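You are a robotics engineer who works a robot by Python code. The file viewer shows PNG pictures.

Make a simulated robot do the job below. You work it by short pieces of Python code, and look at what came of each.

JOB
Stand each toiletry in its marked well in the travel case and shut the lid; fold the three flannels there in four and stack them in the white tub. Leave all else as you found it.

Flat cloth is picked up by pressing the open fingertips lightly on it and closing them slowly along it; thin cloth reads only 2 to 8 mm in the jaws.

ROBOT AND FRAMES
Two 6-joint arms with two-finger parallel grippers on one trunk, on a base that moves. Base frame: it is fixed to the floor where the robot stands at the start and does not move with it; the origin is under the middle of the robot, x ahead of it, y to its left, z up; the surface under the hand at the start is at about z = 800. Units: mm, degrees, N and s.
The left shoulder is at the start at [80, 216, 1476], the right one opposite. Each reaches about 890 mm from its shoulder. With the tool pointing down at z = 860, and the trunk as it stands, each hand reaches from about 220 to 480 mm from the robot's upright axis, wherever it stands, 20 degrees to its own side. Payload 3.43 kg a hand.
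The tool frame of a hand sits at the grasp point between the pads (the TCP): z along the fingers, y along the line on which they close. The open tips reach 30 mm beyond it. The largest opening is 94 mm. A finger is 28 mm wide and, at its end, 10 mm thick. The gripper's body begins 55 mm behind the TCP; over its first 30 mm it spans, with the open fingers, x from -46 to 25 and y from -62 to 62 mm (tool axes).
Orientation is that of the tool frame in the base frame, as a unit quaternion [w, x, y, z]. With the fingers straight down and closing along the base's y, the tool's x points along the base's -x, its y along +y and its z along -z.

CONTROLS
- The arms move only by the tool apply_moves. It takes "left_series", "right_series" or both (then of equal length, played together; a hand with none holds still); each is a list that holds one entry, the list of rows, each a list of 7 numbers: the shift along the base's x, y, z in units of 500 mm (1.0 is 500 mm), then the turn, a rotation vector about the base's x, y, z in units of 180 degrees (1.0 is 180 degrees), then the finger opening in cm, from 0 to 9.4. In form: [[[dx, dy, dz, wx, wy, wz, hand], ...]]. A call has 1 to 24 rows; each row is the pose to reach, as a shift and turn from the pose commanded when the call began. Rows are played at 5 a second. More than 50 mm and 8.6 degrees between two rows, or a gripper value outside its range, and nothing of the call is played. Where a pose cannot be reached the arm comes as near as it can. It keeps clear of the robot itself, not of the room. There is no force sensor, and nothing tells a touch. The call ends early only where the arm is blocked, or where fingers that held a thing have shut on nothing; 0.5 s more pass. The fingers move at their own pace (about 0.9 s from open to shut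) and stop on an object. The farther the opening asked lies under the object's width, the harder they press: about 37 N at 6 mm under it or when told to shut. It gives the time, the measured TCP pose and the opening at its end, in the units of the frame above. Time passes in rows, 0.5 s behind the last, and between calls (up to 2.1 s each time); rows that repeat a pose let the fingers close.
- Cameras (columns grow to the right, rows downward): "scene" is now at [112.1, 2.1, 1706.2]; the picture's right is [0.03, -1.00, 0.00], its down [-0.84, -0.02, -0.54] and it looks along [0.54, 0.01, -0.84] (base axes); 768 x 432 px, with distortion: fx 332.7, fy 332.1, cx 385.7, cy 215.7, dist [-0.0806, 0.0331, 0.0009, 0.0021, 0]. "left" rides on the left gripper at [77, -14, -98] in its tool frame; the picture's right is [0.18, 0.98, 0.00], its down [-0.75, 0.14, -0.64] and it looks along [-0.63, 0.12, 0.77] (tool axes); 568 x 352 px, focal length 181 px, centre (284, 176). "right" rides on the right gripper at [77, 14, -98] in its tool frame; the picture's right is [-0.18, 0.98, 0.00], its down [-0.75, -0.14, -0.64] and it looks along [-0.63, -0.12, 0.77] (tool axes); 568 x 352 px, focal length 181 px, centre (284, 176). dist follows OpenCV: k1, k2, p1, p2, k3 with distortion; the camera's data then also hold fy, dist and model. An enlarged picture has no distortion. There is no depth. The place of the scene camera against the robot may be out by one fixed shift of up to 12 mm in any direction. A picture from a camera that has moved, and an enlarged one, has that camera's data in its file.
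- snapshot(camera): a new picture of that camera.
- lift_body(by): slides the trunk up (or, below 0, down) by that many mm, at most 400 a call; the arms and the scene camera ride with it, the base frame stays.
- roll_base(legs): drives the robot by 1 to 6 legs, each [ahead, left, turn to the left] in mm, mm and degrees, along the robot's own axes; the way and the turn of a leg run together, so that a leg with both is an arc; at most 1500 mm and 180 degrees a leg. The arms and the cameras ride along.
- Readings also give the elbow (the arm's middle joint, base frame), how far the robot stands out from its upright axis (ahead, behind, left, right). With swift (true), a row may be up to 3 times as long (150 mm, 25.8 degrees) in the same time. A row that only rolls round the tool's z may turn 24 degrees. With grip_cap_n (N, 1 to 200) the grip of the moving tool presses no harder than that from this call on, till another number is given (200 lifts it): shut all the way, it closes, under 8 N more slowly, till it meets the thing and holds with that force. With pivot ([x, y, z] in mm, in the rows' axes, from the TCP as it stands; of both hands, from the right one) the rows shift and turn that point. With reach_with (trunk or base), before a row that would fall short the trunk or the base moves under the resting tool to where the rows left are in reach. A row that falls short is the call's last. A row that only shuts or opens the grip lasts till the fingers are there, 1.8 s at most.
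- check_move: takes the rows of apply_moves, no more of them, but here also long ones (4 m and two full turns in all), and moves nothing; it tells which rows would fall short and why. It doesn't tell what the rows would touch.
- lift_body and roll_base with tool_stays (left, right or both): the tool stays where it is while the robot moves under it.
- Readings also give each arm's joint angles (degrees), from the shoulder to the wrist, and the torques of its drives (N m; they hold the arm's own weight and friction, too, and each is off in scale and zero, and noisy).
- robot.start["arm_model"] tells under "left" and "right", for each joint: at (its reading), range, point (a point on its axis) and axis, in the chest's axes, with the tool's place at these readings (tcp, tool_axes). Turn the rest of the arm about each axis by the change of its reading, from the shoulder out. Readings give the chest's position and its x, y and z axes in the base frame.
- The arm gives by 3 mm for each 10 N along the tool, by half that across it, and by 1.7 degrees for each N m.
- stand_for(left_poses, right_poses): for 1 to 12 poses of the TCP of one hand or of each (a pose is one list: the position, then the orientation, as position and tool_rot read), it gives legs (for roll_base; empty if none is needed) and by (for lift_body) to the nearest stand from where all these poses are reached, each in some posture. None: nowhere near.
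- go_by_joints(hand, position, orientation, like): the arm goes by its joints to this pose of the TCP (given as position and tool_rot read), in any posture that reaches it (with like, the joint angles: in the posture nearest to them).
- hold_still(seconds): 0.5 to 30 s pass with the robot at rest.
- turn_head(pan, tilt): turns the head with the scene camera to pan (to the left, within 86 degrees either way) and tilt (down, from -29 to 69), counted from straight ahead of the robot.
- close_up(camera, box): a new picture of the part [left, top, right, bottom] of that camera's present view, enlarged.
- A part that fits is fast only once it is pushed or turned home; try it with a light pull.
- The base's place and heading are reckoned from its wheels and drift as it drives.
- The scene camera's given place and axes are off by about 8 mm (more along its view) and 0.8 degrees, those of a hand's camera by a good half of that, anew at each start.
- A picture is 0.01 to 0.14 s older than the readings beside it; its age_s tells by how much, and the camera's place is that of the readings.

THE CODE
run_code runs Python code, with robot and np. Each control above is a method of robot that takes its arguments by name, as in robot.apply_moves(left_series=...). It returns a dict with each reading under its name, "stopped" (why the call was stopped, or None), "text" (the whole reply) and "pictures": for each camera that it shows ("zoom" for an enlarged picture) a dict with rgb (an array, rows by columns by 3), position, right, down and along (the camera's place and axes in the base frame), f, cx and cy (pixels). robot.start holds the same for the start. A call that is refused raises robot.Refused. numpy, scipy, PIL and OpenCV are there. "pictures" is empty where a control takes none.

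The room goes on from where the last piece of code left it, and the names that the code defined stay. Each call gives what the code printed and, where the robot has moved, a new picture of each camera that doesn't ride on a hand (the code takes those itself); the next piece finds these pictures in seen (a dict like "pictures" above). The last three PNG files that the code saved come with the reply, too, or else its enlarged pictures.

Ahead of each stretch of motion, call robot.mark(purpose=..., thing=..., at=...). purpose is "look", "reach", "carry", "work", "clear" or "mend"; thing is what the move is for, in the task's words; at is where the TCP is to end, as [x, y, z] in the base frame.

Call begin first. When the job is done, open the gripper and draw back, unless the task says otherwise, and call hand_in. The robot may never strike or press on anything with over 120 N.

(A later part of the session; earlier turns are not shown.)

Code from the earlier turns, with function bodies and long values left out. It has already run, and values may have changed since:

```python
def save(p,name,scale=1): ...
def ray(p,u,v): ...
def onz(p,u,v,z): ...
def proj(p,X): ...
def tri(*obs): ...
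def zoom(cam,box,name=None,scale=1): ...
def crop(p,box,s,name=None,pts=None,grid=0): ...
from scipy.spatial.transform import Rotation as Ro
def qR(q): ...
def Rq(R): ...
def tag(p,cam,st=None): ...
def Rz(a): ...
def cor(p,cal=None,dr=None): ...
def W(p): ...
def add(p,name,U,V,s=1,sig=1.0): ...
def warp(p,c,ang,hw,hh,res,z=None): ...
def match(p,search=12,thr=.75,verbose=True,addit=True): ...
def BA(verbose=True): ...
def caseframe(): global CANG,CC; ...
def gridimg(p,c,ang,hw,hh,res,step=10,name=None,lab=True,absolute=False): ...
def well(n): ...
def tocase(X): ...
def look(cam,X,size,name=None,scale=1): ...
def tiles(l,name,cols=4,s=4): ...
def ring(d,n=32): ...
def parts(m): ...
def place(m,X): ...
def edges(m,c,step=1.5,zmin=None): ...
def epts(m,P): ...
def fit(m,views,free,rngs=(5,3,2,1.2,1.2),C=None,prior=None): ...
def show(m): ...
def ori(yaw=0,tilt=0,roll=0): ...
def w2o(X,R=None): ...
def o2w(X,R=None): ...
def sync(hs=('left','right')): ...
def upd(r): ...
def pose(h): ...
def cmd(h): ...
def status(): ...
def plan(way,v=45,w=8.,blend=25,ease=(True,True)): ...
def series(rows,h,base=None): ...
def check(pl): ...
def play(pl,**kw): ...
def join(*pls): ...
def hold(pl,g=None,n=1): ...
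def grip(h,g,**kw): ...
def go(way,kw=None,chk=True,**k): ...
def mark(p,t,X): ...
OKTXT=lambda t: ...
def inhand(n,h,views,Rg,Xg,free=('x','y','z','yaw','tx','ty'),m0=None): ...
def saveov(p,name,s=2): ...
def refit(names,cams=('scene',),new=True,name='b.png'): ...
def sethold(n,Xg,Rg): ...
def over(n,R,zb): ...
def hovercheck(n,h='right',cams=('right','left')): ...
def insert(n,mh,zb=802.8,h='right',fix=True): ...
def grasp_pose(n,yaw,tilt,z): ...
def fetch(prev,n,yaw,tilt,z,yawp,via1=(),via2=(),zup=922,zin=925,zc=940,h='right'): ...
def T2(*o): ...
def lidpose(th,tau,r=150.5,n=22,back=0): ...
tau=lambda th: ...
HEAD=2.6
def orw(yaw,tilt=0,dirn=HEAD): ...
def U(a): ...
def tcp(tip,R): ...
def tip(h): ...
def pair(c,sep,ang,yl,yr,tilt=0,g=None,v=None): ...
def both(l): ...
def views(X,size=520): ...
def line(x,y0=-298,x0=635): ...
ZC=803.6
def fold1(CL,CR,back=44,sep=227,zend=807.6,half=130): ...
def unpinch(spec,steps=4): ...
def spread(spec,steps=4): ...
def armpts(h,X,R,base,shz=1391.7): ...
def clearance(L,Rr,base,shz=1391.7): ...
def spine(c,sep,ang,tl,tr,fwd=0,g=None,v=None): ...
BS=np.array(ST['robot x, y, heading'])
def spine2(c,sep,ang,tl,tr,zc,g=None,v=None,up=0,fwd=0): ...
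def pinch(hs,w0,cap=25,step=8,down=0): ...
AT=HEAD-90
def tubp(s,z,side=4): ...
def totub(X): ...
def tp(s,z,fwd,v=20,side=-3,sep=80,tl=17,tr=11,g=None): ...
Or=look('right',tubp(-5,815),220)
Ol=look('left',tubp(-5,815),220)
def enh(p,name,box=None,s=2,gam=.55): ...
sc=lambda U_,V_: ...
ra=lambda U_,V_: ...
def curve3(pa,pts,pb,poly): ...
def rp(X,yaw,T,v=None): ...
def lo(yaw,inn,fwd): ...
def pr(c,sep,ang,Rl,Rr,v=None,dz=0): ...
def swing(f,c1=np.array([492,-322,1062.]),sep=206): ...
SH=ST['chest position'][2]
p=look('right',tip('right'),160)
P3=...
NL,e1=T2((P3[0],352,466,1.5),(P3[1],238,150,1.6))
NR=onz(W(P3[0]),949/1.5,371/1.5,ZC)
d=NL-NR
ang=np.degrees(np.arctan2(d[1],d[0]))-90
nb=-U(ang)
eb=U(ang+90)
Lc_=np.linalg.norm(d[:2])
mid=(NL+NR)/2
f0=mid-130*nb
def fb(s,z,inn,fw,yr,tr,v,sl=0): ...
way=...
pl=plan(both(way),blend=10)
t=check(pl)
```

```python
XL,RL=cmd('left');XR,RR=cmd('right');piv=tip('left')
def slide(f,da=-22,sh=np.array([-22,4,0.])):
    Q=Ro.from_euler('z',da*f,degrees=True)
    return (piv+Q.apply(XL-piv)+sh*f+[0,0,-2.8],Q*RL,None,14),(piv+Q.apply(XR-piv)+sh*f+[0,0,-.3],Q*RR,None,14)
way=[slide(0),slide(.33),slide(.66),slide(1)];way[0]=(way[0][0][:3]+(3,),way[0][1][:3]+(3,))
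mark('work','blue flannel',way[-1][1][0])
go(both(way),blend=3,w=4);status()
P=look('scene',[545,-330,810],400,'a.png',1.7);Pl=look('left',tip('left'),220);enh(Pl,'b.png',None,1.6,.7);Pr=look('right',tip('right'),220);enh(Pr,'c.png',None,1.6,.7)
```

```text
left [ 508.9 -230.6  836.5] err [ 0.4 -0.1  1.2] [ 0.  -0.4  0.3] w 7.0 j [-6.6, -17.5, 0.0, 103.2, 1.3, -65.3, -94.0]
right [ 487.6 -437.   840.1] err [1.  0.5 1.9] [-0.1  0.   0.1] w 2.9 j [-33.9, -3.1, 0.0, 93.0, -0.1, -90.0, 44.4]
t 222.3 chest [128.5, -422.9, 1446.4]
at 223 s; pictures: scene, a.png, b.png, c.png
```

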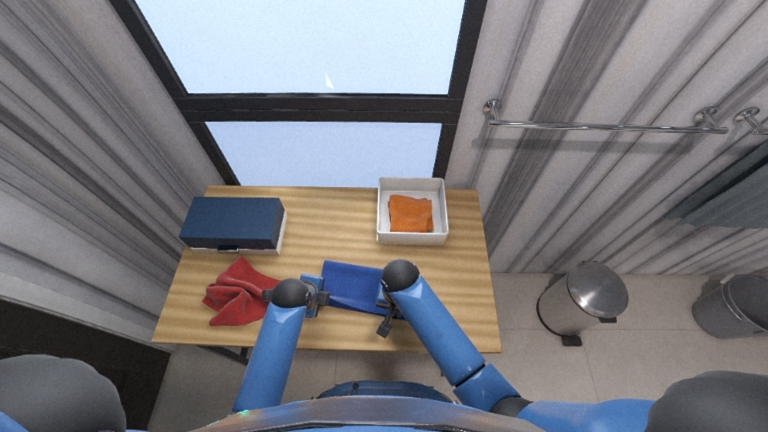

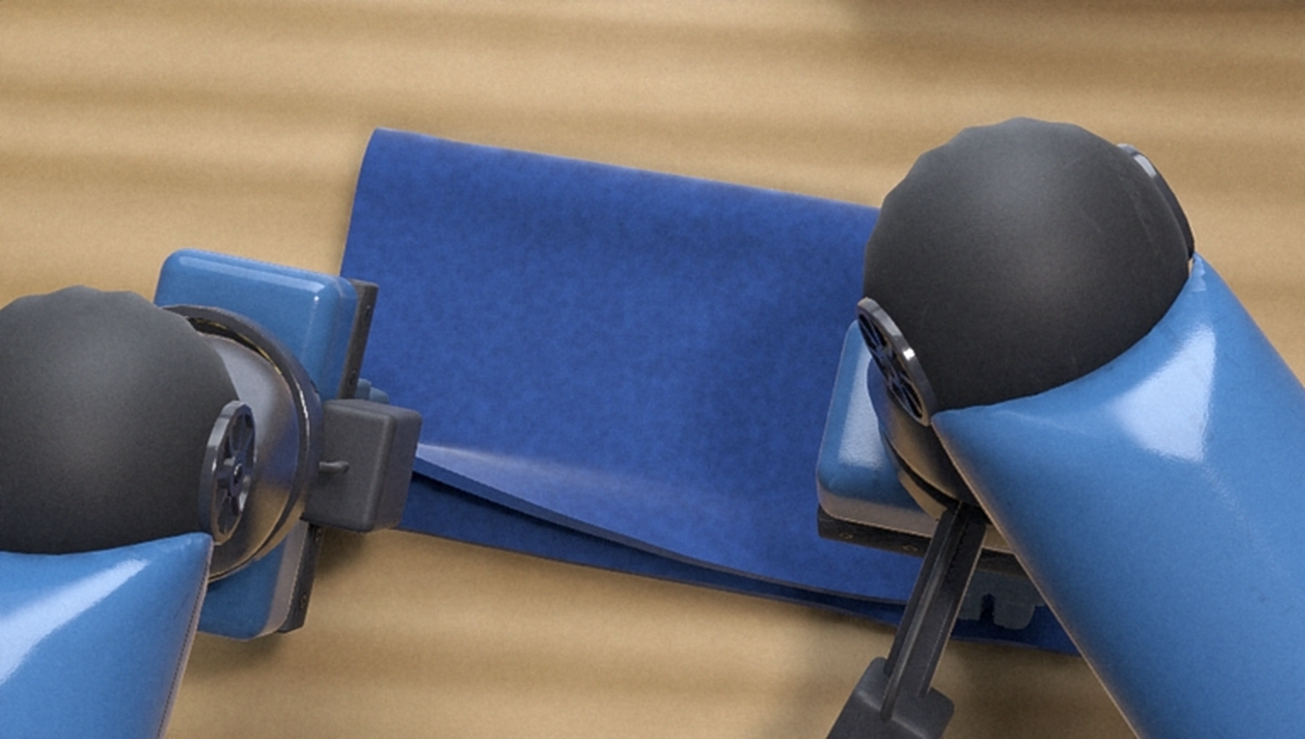

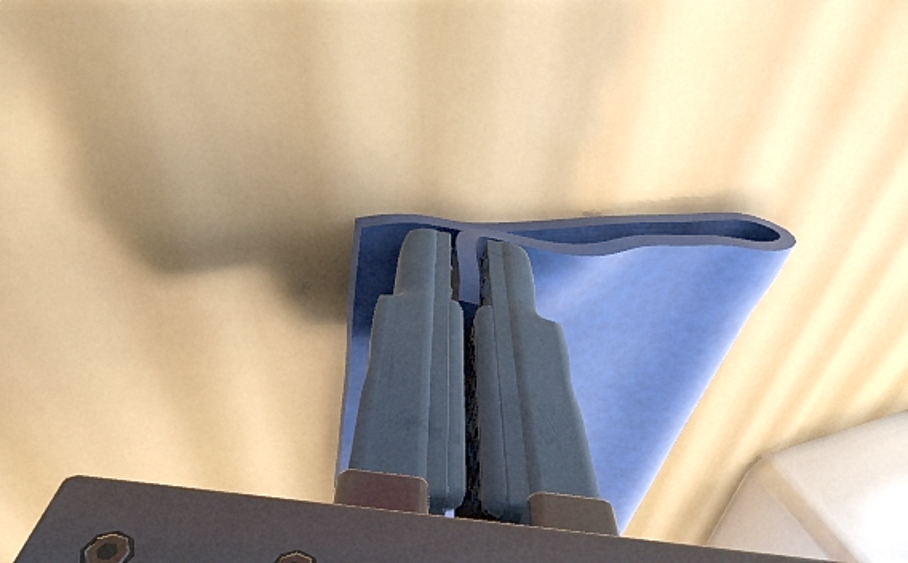

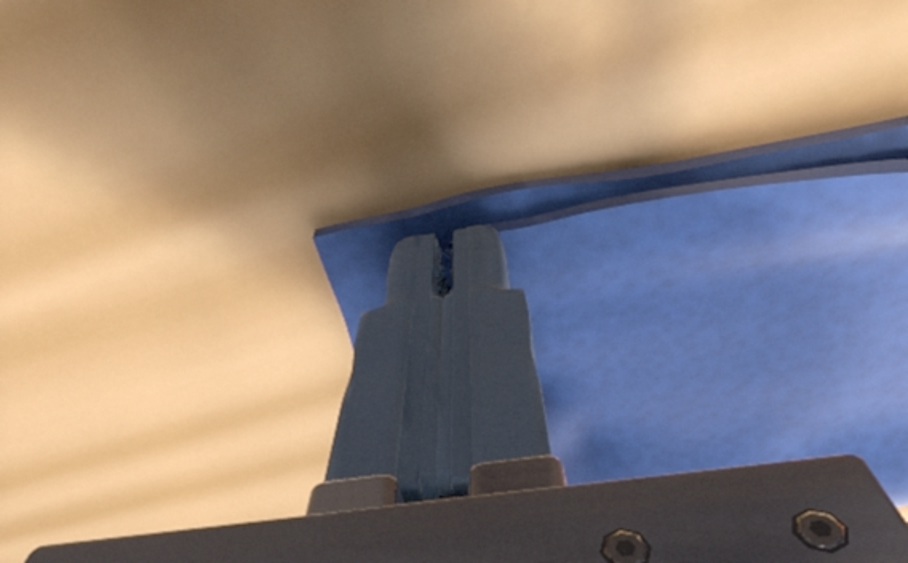

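```python
ang2=ang-22;nb=-U(ang2);eb=U(ang2+90);XL,RL=cmd('left');XR,RR=cmd('right')
pl={'left':[(XL+[0,0,4],RL,0),(XL+5*nb+[0,0,5],RL,17),(XL+10*nb+[0,0,6],RL,26),(XL+20*nb+[0,0,10],RL,26),(XL+32*nb+[0,0,20],RL,26)],
    'right':[(XR-eb*13.5*k/5+[0,0,-1.6*min(1,k/3)],RR,3+27*k/5) for k in range(1,6)]}
mark('clear','blue flannel',pl['left'][-1][0]);play(pl);status()
P=look('scene',[545,-330,810],400,'a.png',1.7);Pl=look('left',piv+[-22,4,0],220);enh(Pl,'b.png',None,1.6,.7);Pr=look('right',tip('right'),180);enh(Pr,'c.png',None,1.6,.7)
```

```text
left [ 476.8 -225.8  855.5] err [0.  0.4 0.2] [ 0.  -0.1  0.3] w 25.9 j [-5.8, -22.9, 0.0, 110.5, 1.6, -67.6, -94.8]
right [ 484.5 -450.2  837.2] err [-0.2  0.6  0.6] [ 0.2 -0.1 -0.3] w 30.4 j [-32.2, -4.8, 0.0, 94.3, 0.1, -89.3, 43.0]
t 224.2 chest [128.0, -422.7, 1446.4]
at 224 s; pictures: scene, a.png, b.png, c.png
```

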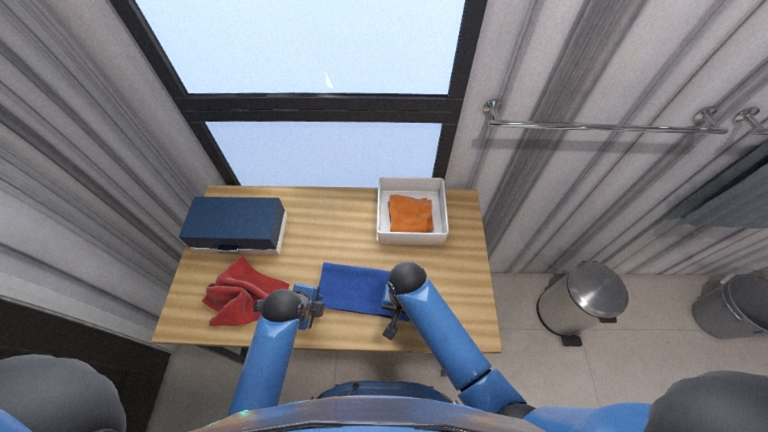

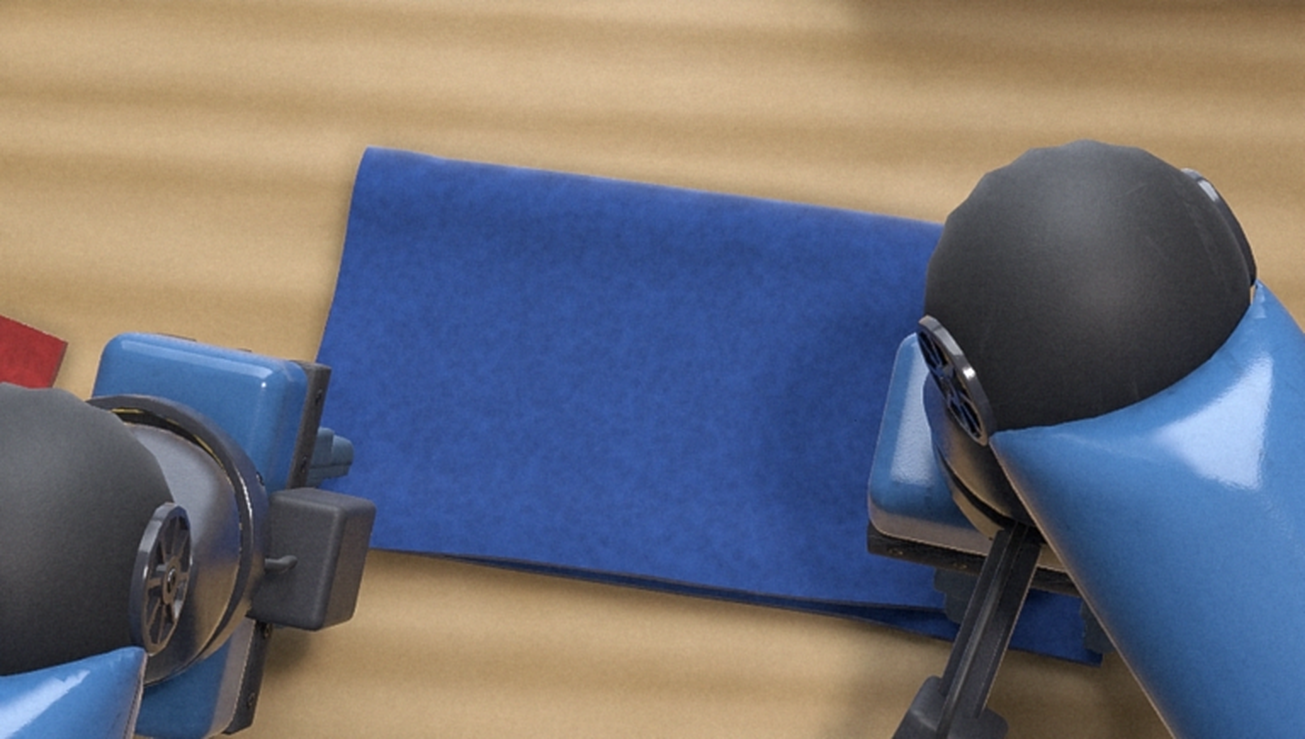

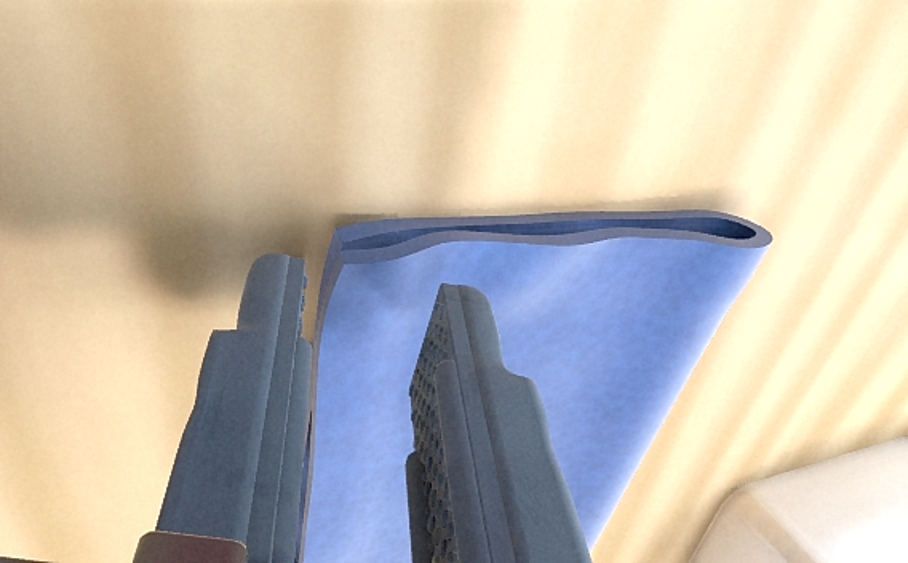

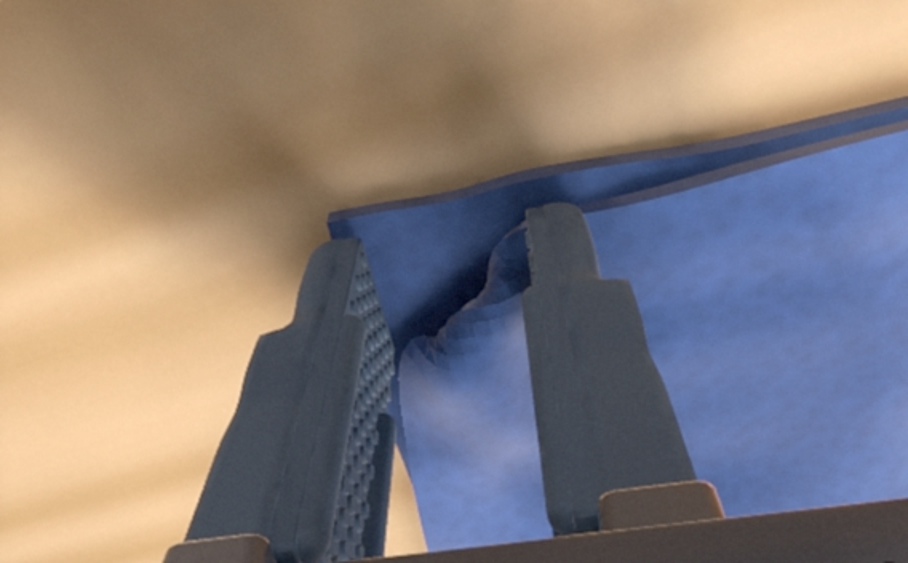

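```python
Pc=W(P);q={k:onz(Pc,u/1.7,v/1.7,z) for k,(u,v,z) in dict(foldL=(368,148,810),foldM=(720,192,810),nearM=(690,595,803.6),nearR=(1101,662,803.6),nearL=(375,550,803.6)).items()}
q['NLc']=onz(W(Pl),336/1.6,232/1.6,803.6)
for k in q: print(k,q[k].round(1))
XR,RR=cmd('right');XL,RL=cmd('left');mark('reach','blue flannel',[590,-350,880])
go({'right':[(XR+[0,0,28],None,None,20),(XR+[35,5,62],ori(25,0),48)],'left':[(XL+[0,0,25],None,None),(XL+[-5,0,45],lo(-60,5,15),48)]},blend=10);status()
P=look('scene',[545,-350,810],400,'a.png',1.7);Pr=look('right',q['nearR']+[15,20,5],140);enh(Pr,'c.png',None,1.8,.7)
```

```text
foldL [ 613.6 -226.2  810. ]
foldM [ 606.1 -342.   810. ]
nearM [ 478.1 -345.3  803.6]
nearR [ 466.5 -469.5  803.6]
nearL [ 485.2 -248.6  803.6]
NLc [ 489.4 -218.3  803.6]
left [ 471.7 -226.6  900.3] err [-0.1 -0.5  0. ] [0.3 0.2 0.1] w 48.0 j [-5.3, -23.0, 0.0, 119.2, 2.6, -78.7, -58.1]
right [ 519.8 -445.6  898.4] err [ 0.1  0.2 -0.2] [-0.1 -0.1 -0.2] w 48.2 j [-29.7, -0.1, 0.0, 100.2, -0.1, -100.1, 7.6]
t 226.3 chest [128.5, -422.8, 1446.4]
at 226 s; pictures: scene, a.png, c.png
```

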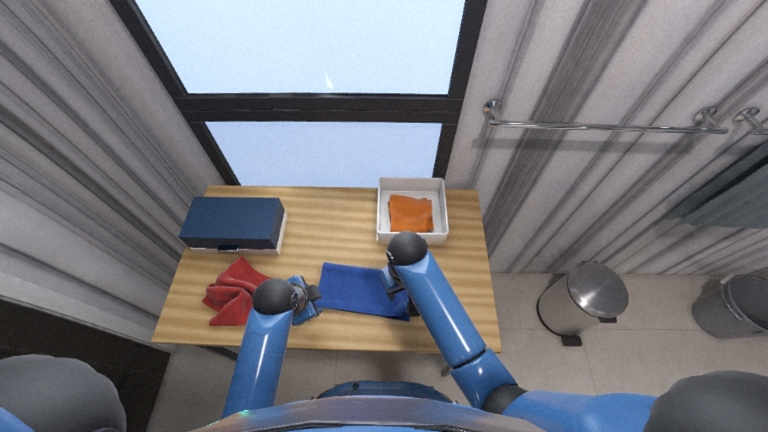

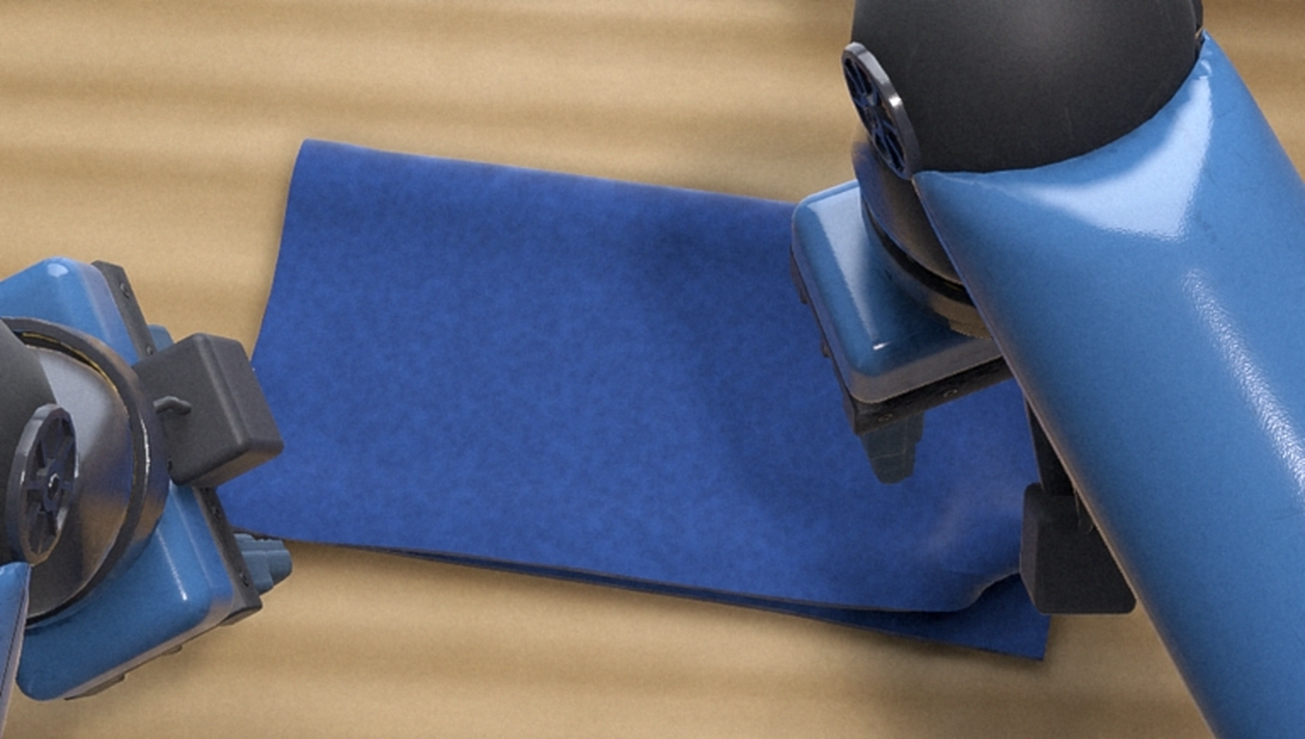

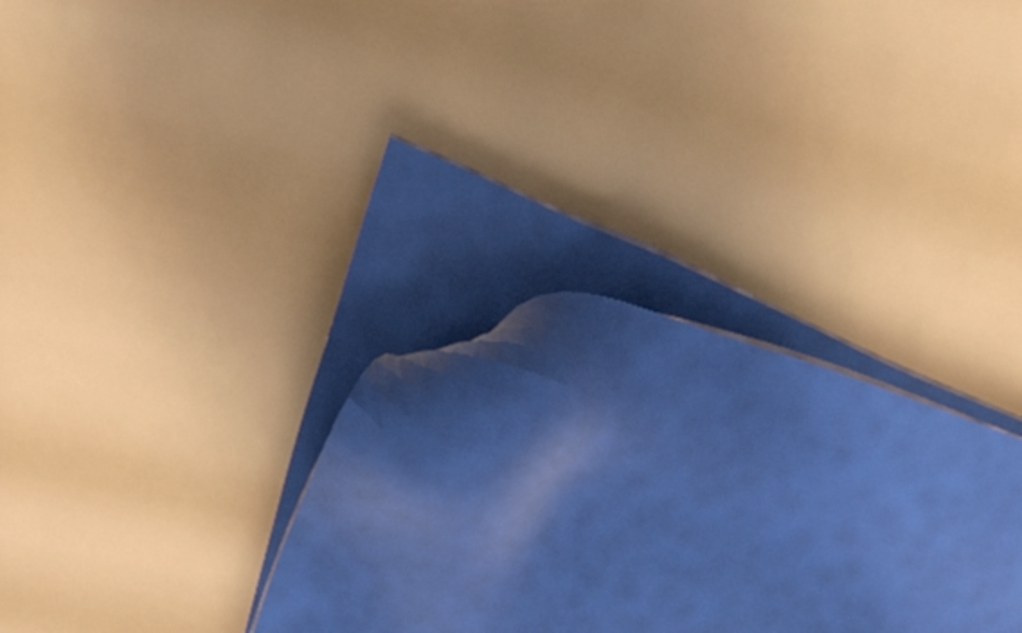

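```python
a2=-5.2;c2=np.array([478,-344])+63*U(a2)[:2];TL,TR=22,8
way=[spine2(c2,100,a2,TL,TR,806,48,None,42),spine2(c2,85,a2,TL,TR,806,48,20,10),spine2(c2,84,a2,TL,TR,805.2,48,6)]
print([clearance(*w_,BS,SH) for w_ in way])
XL,RL=cmd('left');first=((XL+[-8,-25,0],lo(-35,10,10),48),(np.array([575,-415,895.]),ori(100,3),48))
pl=plan(both([first]+way),blend=10,w=8.3);t=check(pl);print(len(pl['left']),t)
if OKTXT(t):
    mark('reach','blue flannel',way[-1][1][0]);play(pl);status()
    pinch(['left','right'],48,step=10);status()
    p=look('left',np.r_[c2,810],260);enh(p,'b.png',None,1.6,.7);p=look('right',np.r_[c2,810]+[20,0,0],260);enh(p,'c.png',None,1.6,.7)
```

```text
[{'gap': 32, 'D': (449, 610), 'j5': (74, 95)}, {'gap': 26, 'D': (479, 625), 'j5': (68, 89)}, {'gap': 27, 'D': (489, 632), 'j5': (66, 87)}]
23 every row is in reach
left [ 488.  -345.1  839.6] err [ 0.3 -0.2  1.7] [0.1 0.3 0.3] w 47.8 j [-34.6, -15.7, 0.0, 102.0, -10.5, -67.2, 29.5]
right [ 586.7 -353.2  838. ] err [-0.   0.7  1.3] [-0.2 -0.3 -0.1] w 48.2 j [-32.7, 23.3, 0.0, 57.6, 5.0, -86.8, -139.9]
t 231.4 chest [128.2, -422.8, 1446.5]
left [ 488.4 -345.5  839.3] err [ 0.7 -0.6  1.7] [-0.  -0.2  0.1] w 7.8 j [-34.7, -15.8, 0.0, 101.9, -10.8, -66.5, 29.6]
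right [ 586.5 -353.3  838.4] err [-0.2  0.6  2. ] [-0.1 -0.2  0.1] w 9.6 j [-32.7, 23.3, 0.0, 57.5, 5.0, -86.9, -140.0]
t 234.4 chest [127.9, -423.1, 1446.4]
at 234 s; pictures: scene, b.png, c.png
```

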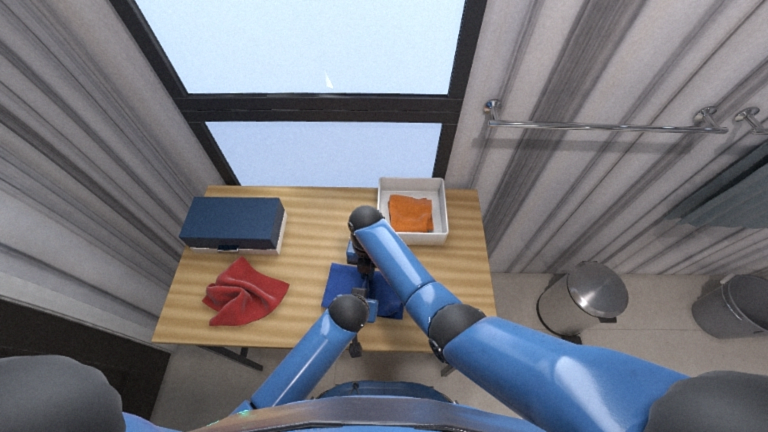

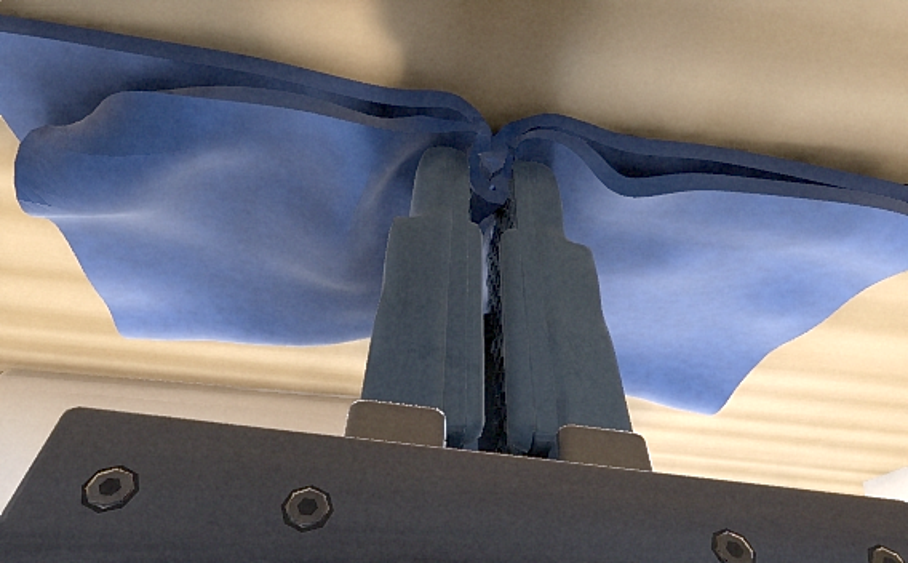

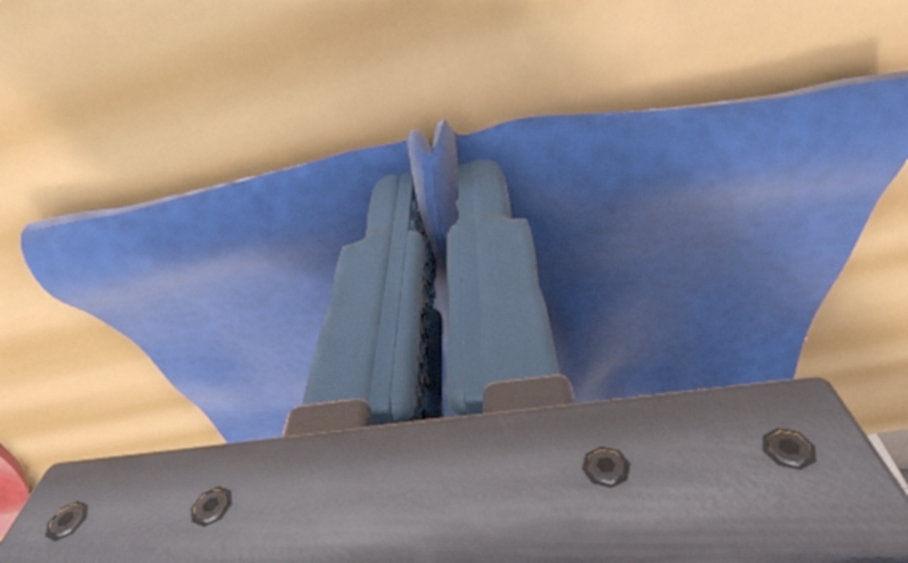

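```python
def carry(c2,a2,sep,zt,side=0):
    return [spine2(c2,sep,a2,TL,TR,806,None,25,55),spine2(c2+[8,-5],sep+1,a2-8,TL,TR-1,806,None,30,112),
     spine([625,-375,985],sep+1,-50,20,8,10),spine(tubp(-45,1003,side),sep+1,-78,18,10,14),spine(tubp(36,998,side),sep+1,AT,17,11,15),
     spine(tubp(42,zt+14,side),sep+1,AT,17,11,16,None,20),spine(tubp(72,zt,side),sep+1,AT,17,11,24,None,16)]
way=carry(c2,a2,84,946,-1);print([clearance(*w_,BS,SH) for w_ in way])
pl=plan(both(way),v=38,blend=14);t=check(pl);print(len(pl['left']),t)
if OKTXT(t):
    mark('carry','blue flannel',tp(-50,845,11)[1][0]);play(pl);status()
    P3=views(tubp(40,880),380)
```

```text
[{'gap': 22, 'D': (442, 598), 'j5': (76, 98)}, {'gap': 38, 'D': (398, 561), 'j5': (85, 107)}, {'gap': 38, 'D': (414, 514), 'j5': (96, 107)}, {'gap': 38, 'D': (545, 539), 'j5': (91, 100)}, {'gap': 38, 'D': (627, 599), 'j5': (81, 89)}, {'gap': 38, 'D': (644, 617), 'j5': (73, 82)}, {'gap': 38, 'D': (655, 628), 'j5': (60, 70)}]
21 every row is in reach
left [ 845.9 -412.9  972.8] err [ 0.4 -0.8  0.6] [0.2 0.3 0.2] w 7.4 j [-17.8, 41.8, 0.0, 46.2, 10.5, -60.8, -78.7]
right [ 849.9 -511.   973. ] err [0.2 0.4 0.1] [-0.3  0.4 -0.2] w 8.5 j [-5.9, 35.0, 0.0, 59.3, 8.8, -69.9, -87.4]
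t 239.0 chest [128.8, -423.0, 1446.4]
at 240 s; pictures: scene, a.png, b.png, c.png
```

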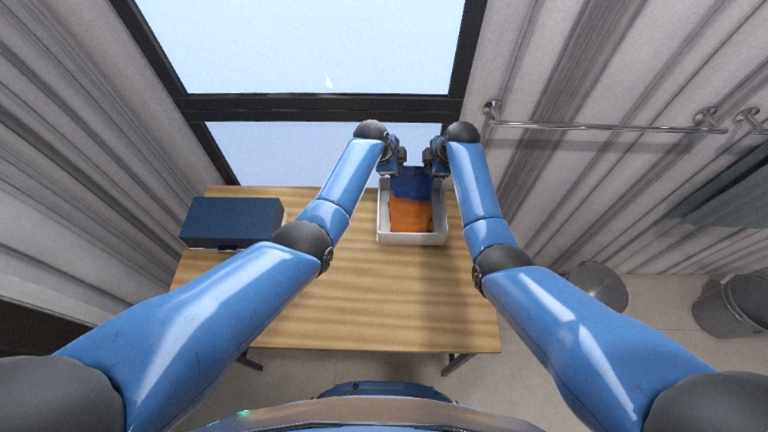

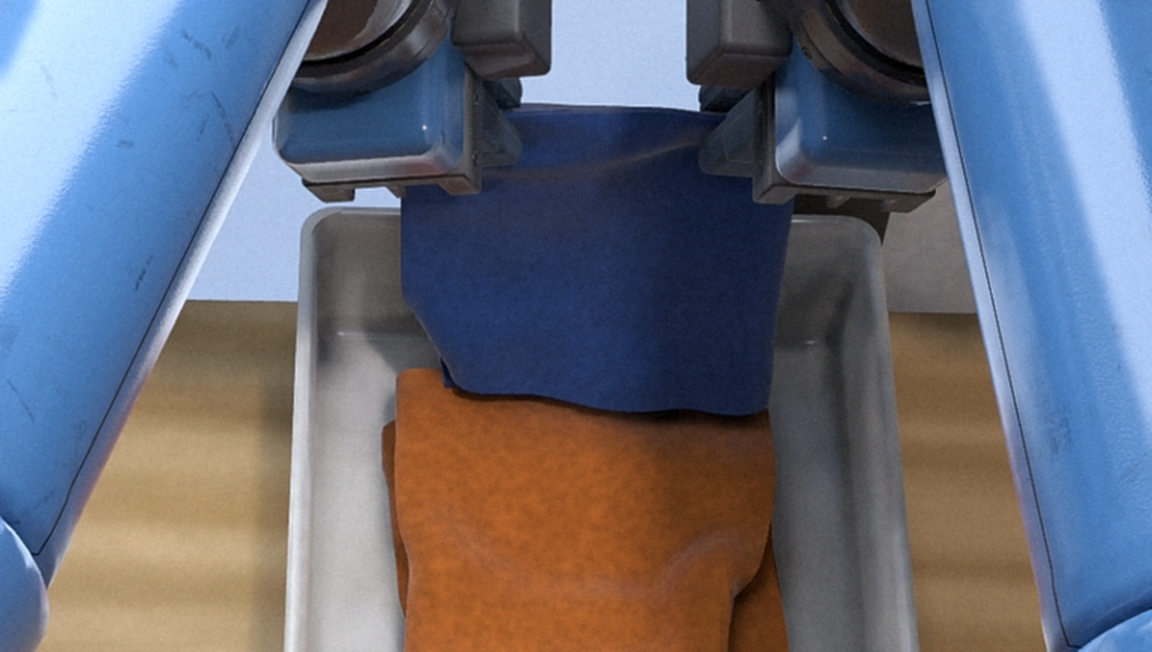

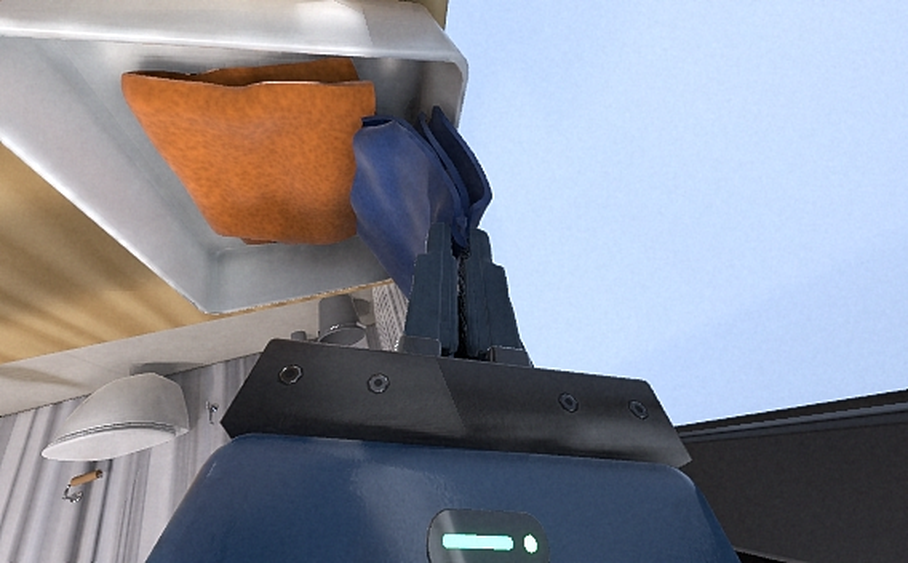

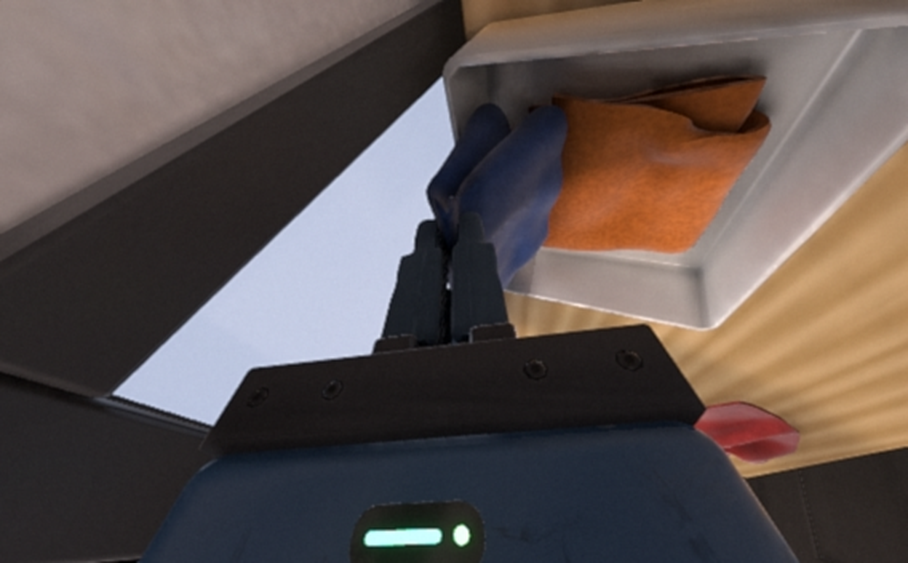

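```python
p1=look('left',tubp(60,850,45),120);enh(p1,'b.png',None,2,.6)
p2=look('scene',tubp(55,835),170);enh(p2,'a.png',None,1.6,.6)
for nm,o in dict(blueR=[(P3[0],762,414,1.5),(P3[2],556,108,1.6)],blueL=[(P3[0],443,386,1.5),(P3[1],362,118,1.6)],orL=[(P3[0],399,374,1.5),(P3[1],374,84,1.6)],orLlow=[(P3[0],386,424,1.5),(P3[1],350,57,1.6)],orSpL=[(P3[1],123,75,1.6),(Ol,724-568,28,1)],orSpR=[(P3[2],769,122,1.6),(Or,432,55,1)]).items():
    X,e_=T2(*o);print(nm,totub(X),e_)
```

```text
blueR [ 43.2 -60.3 832.9] [1.8, 1.8]
blueL [ 47.3  48.8 838.4] [0.5, 0.5]
orL [ 57.8  64.3 829.6] [0.0, 0.0]
orLlow [ 48.2  69.5 811.1] [1.3, 1.3]
orSpL [-65.2  60.1 817.2] [0.6, 0.6]
orSpR [-68.5 -43.9 819.2] [1.0, 1.0]
at 240 s; pictures: b.png, a.png
```

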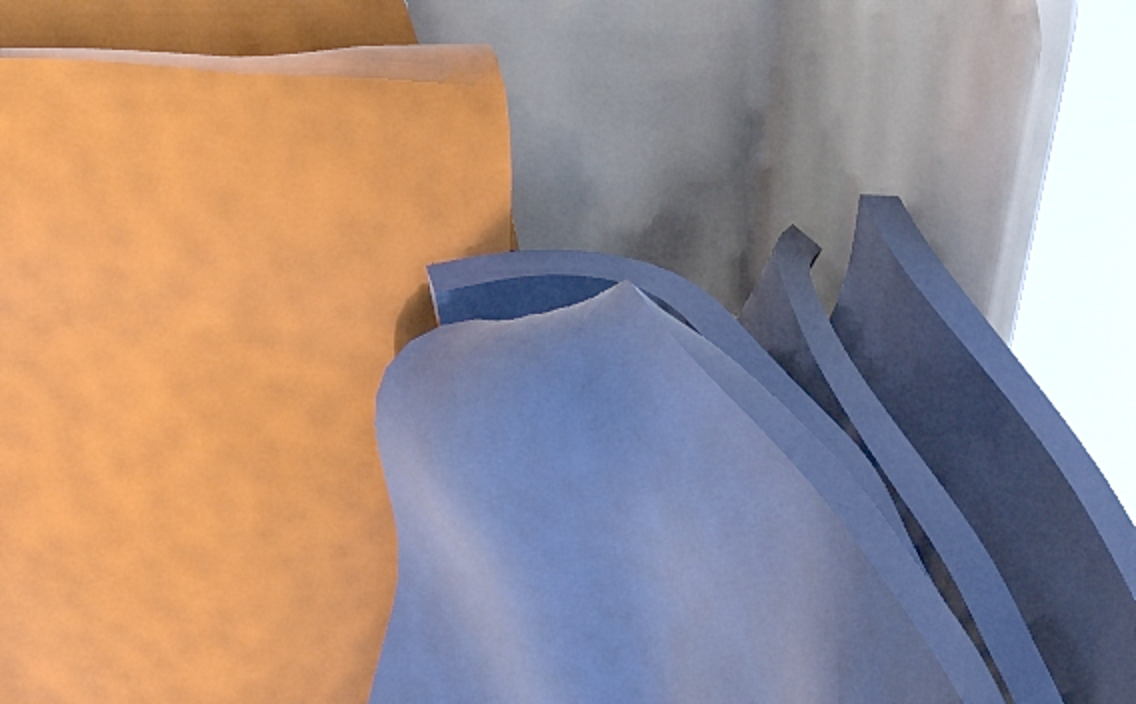

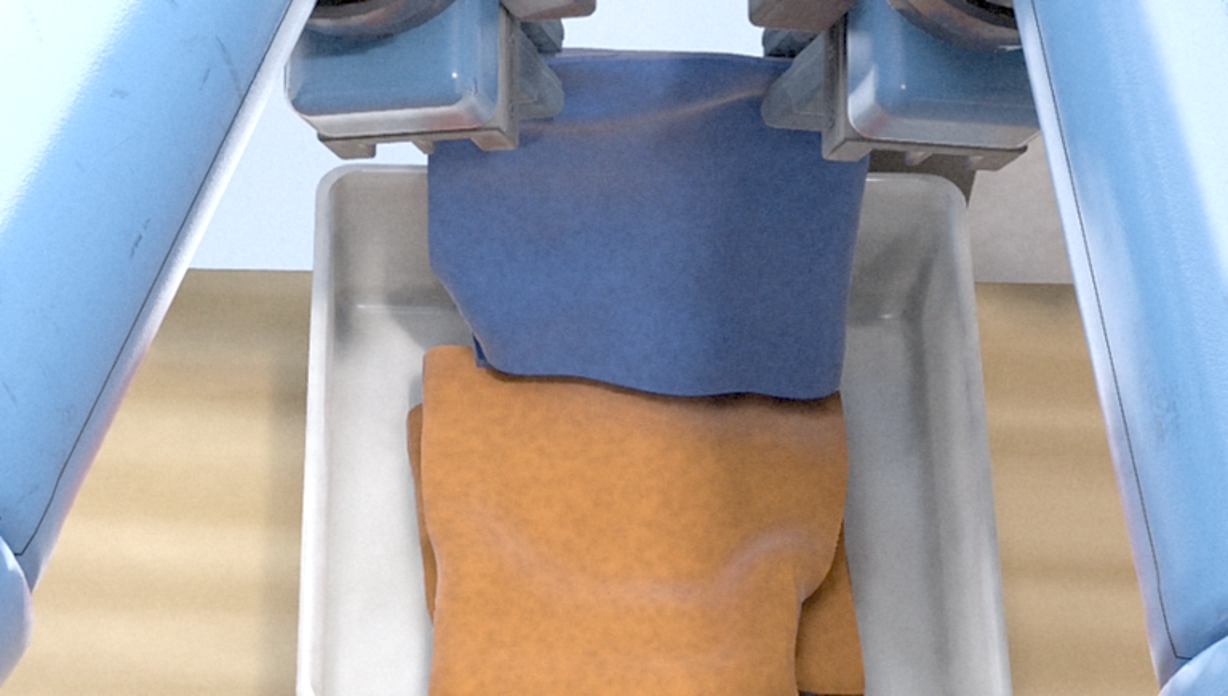

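```python
def lay(pts,sep,side): return [tp(s,z,f,v,side=side,sep=sep) for s,z,f,v in pts]
way=lay([(81,950,28,12),(79,936,27,8),(50,936,25,18),(17,932,23,20),(-14,915,20,20),(-37,890,16,20),(-49,866,12,18),(-53,848,10,10)],85,2)
if go(both(way),blend=6):
    status();P3=views(tubp(0,840),330)
```

```text
left [ 727.4 -414.9  876.9] err [ 0.2 -0.5  0.6] [ 0.1 -0.2 -0.1] w 7.0 j [-19.8, 28.0, 0.0, 55.2, 13.6, -68.4, -75.3]
right [ 731.6 -513.4  877.5] err [0.1 0.4 0.5] [ 0.1 -0.3 -0.5] w 8.3 j [-7.0, 21.8, 0.0, 66.2, 9.9, -76.5, -84.7]
t 242.7 chest [128.4, -423.0, 1446.4]
at 244 s; pictures: scene, a.png, b.png, c.png
```

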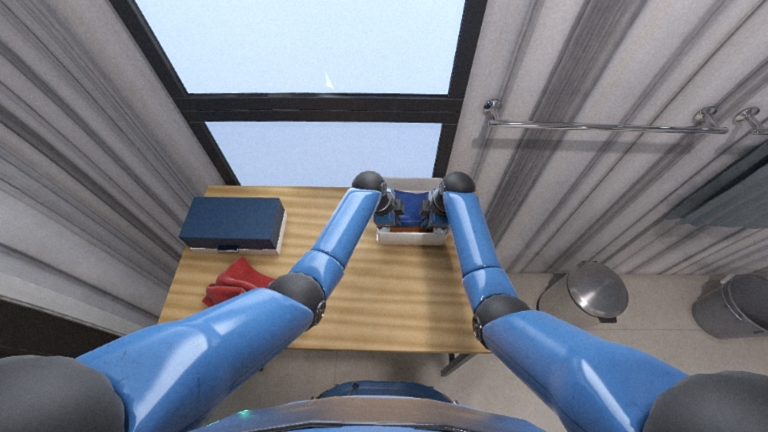

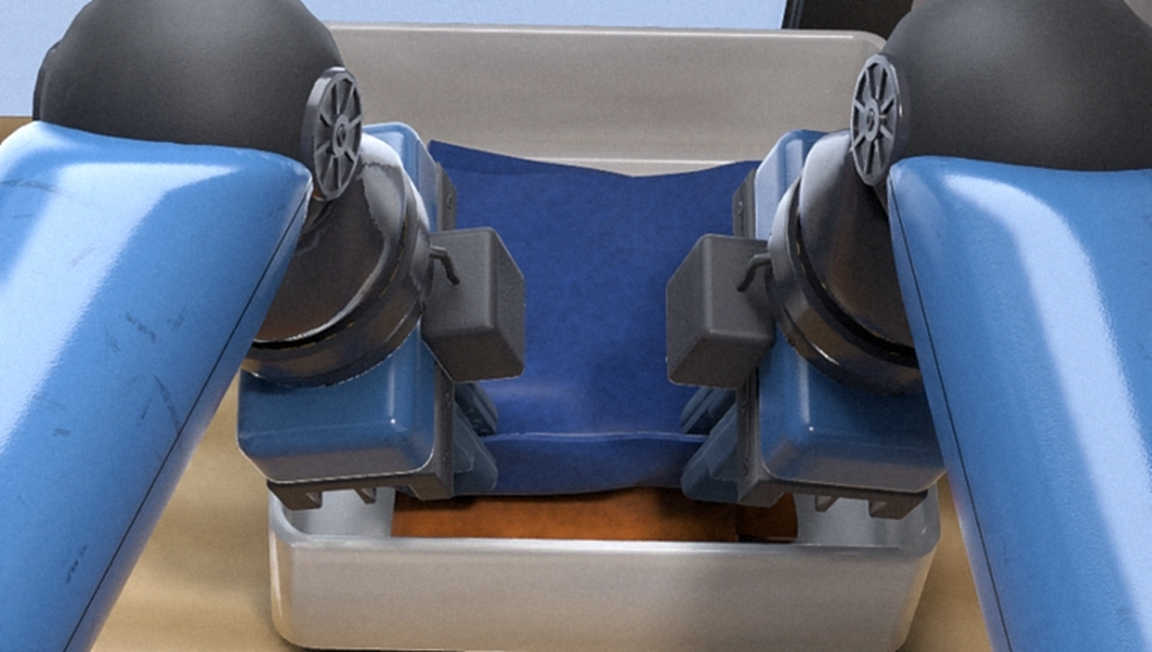

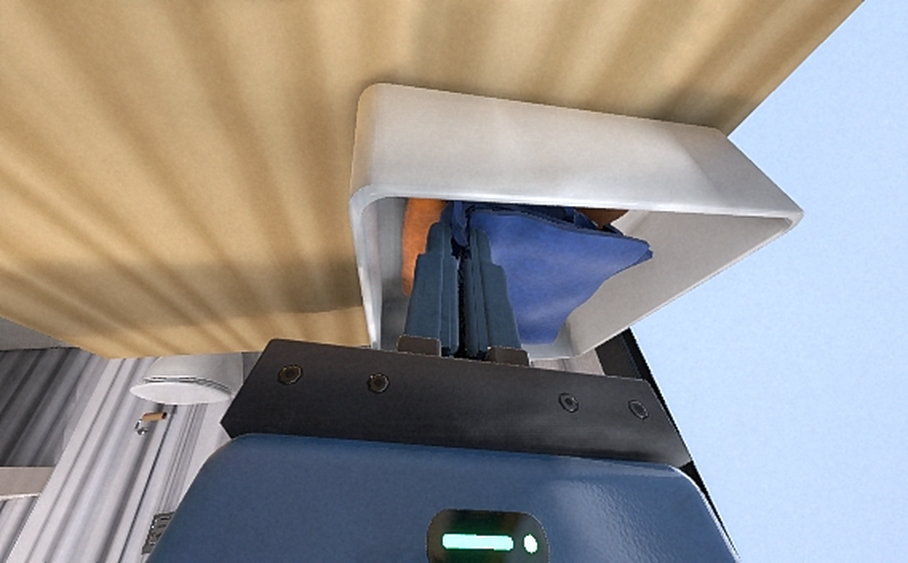

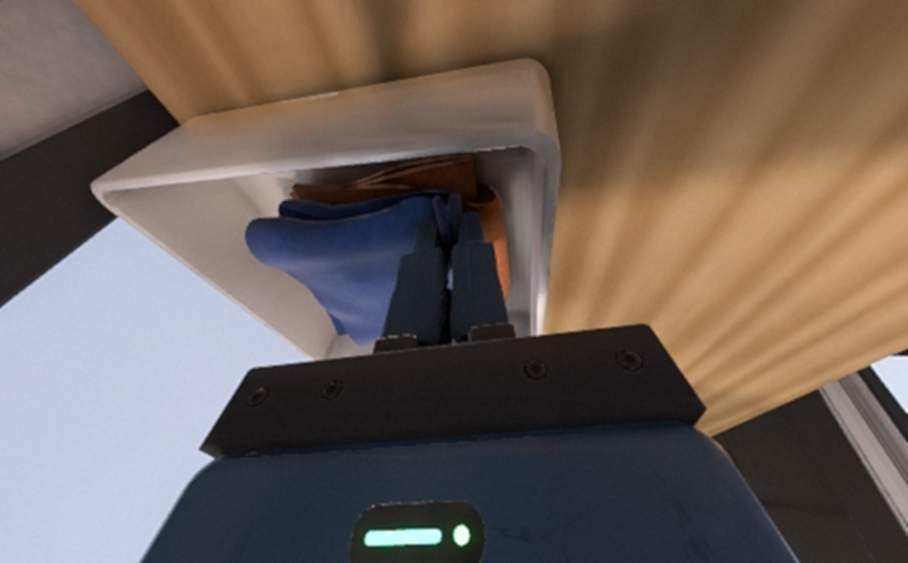

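```python
mark('clear','blue flannel',tp(-70,935,8,sep=150)[1][0])
grip(['left','right'],22)
go(both(lay([(-58,860,8,10),(-63,878,6,15),(-64,905,6,25)],85,2)+[tp(-70,930,8,30,sep=160)]),blend=6);status()
P3=views(tubp(0,835),330)
Or=look('right',tubp(-5,835),230);Ol=look('left',tubp(-5,835),230);enh(Ol,'b.png',None,2,.65);enh(Or,'c.png',None,2,.65)
```

```text
left [ 709.9 -382.6  957.8] err [ 0.2  0.1 -0.6] [0.2 0.  0.1] w 22.1 j [-16.7, 23.2, 0.0, 77.8, 13.8, -88.7, -73.5]
right [ 716.9 -556.9  960.1] err [-0.6  0.1  0.9] [ 0.1 -0.  -0.1] w 22.2 j [-2.0, 19.5, 0.0, 84.8, 10.8, -95.7, -86.7]
t 252.0 chest [129.0, -422.9, 1446.4]
at 252 s; pictures: scene, a.png, b.png, c.png
```

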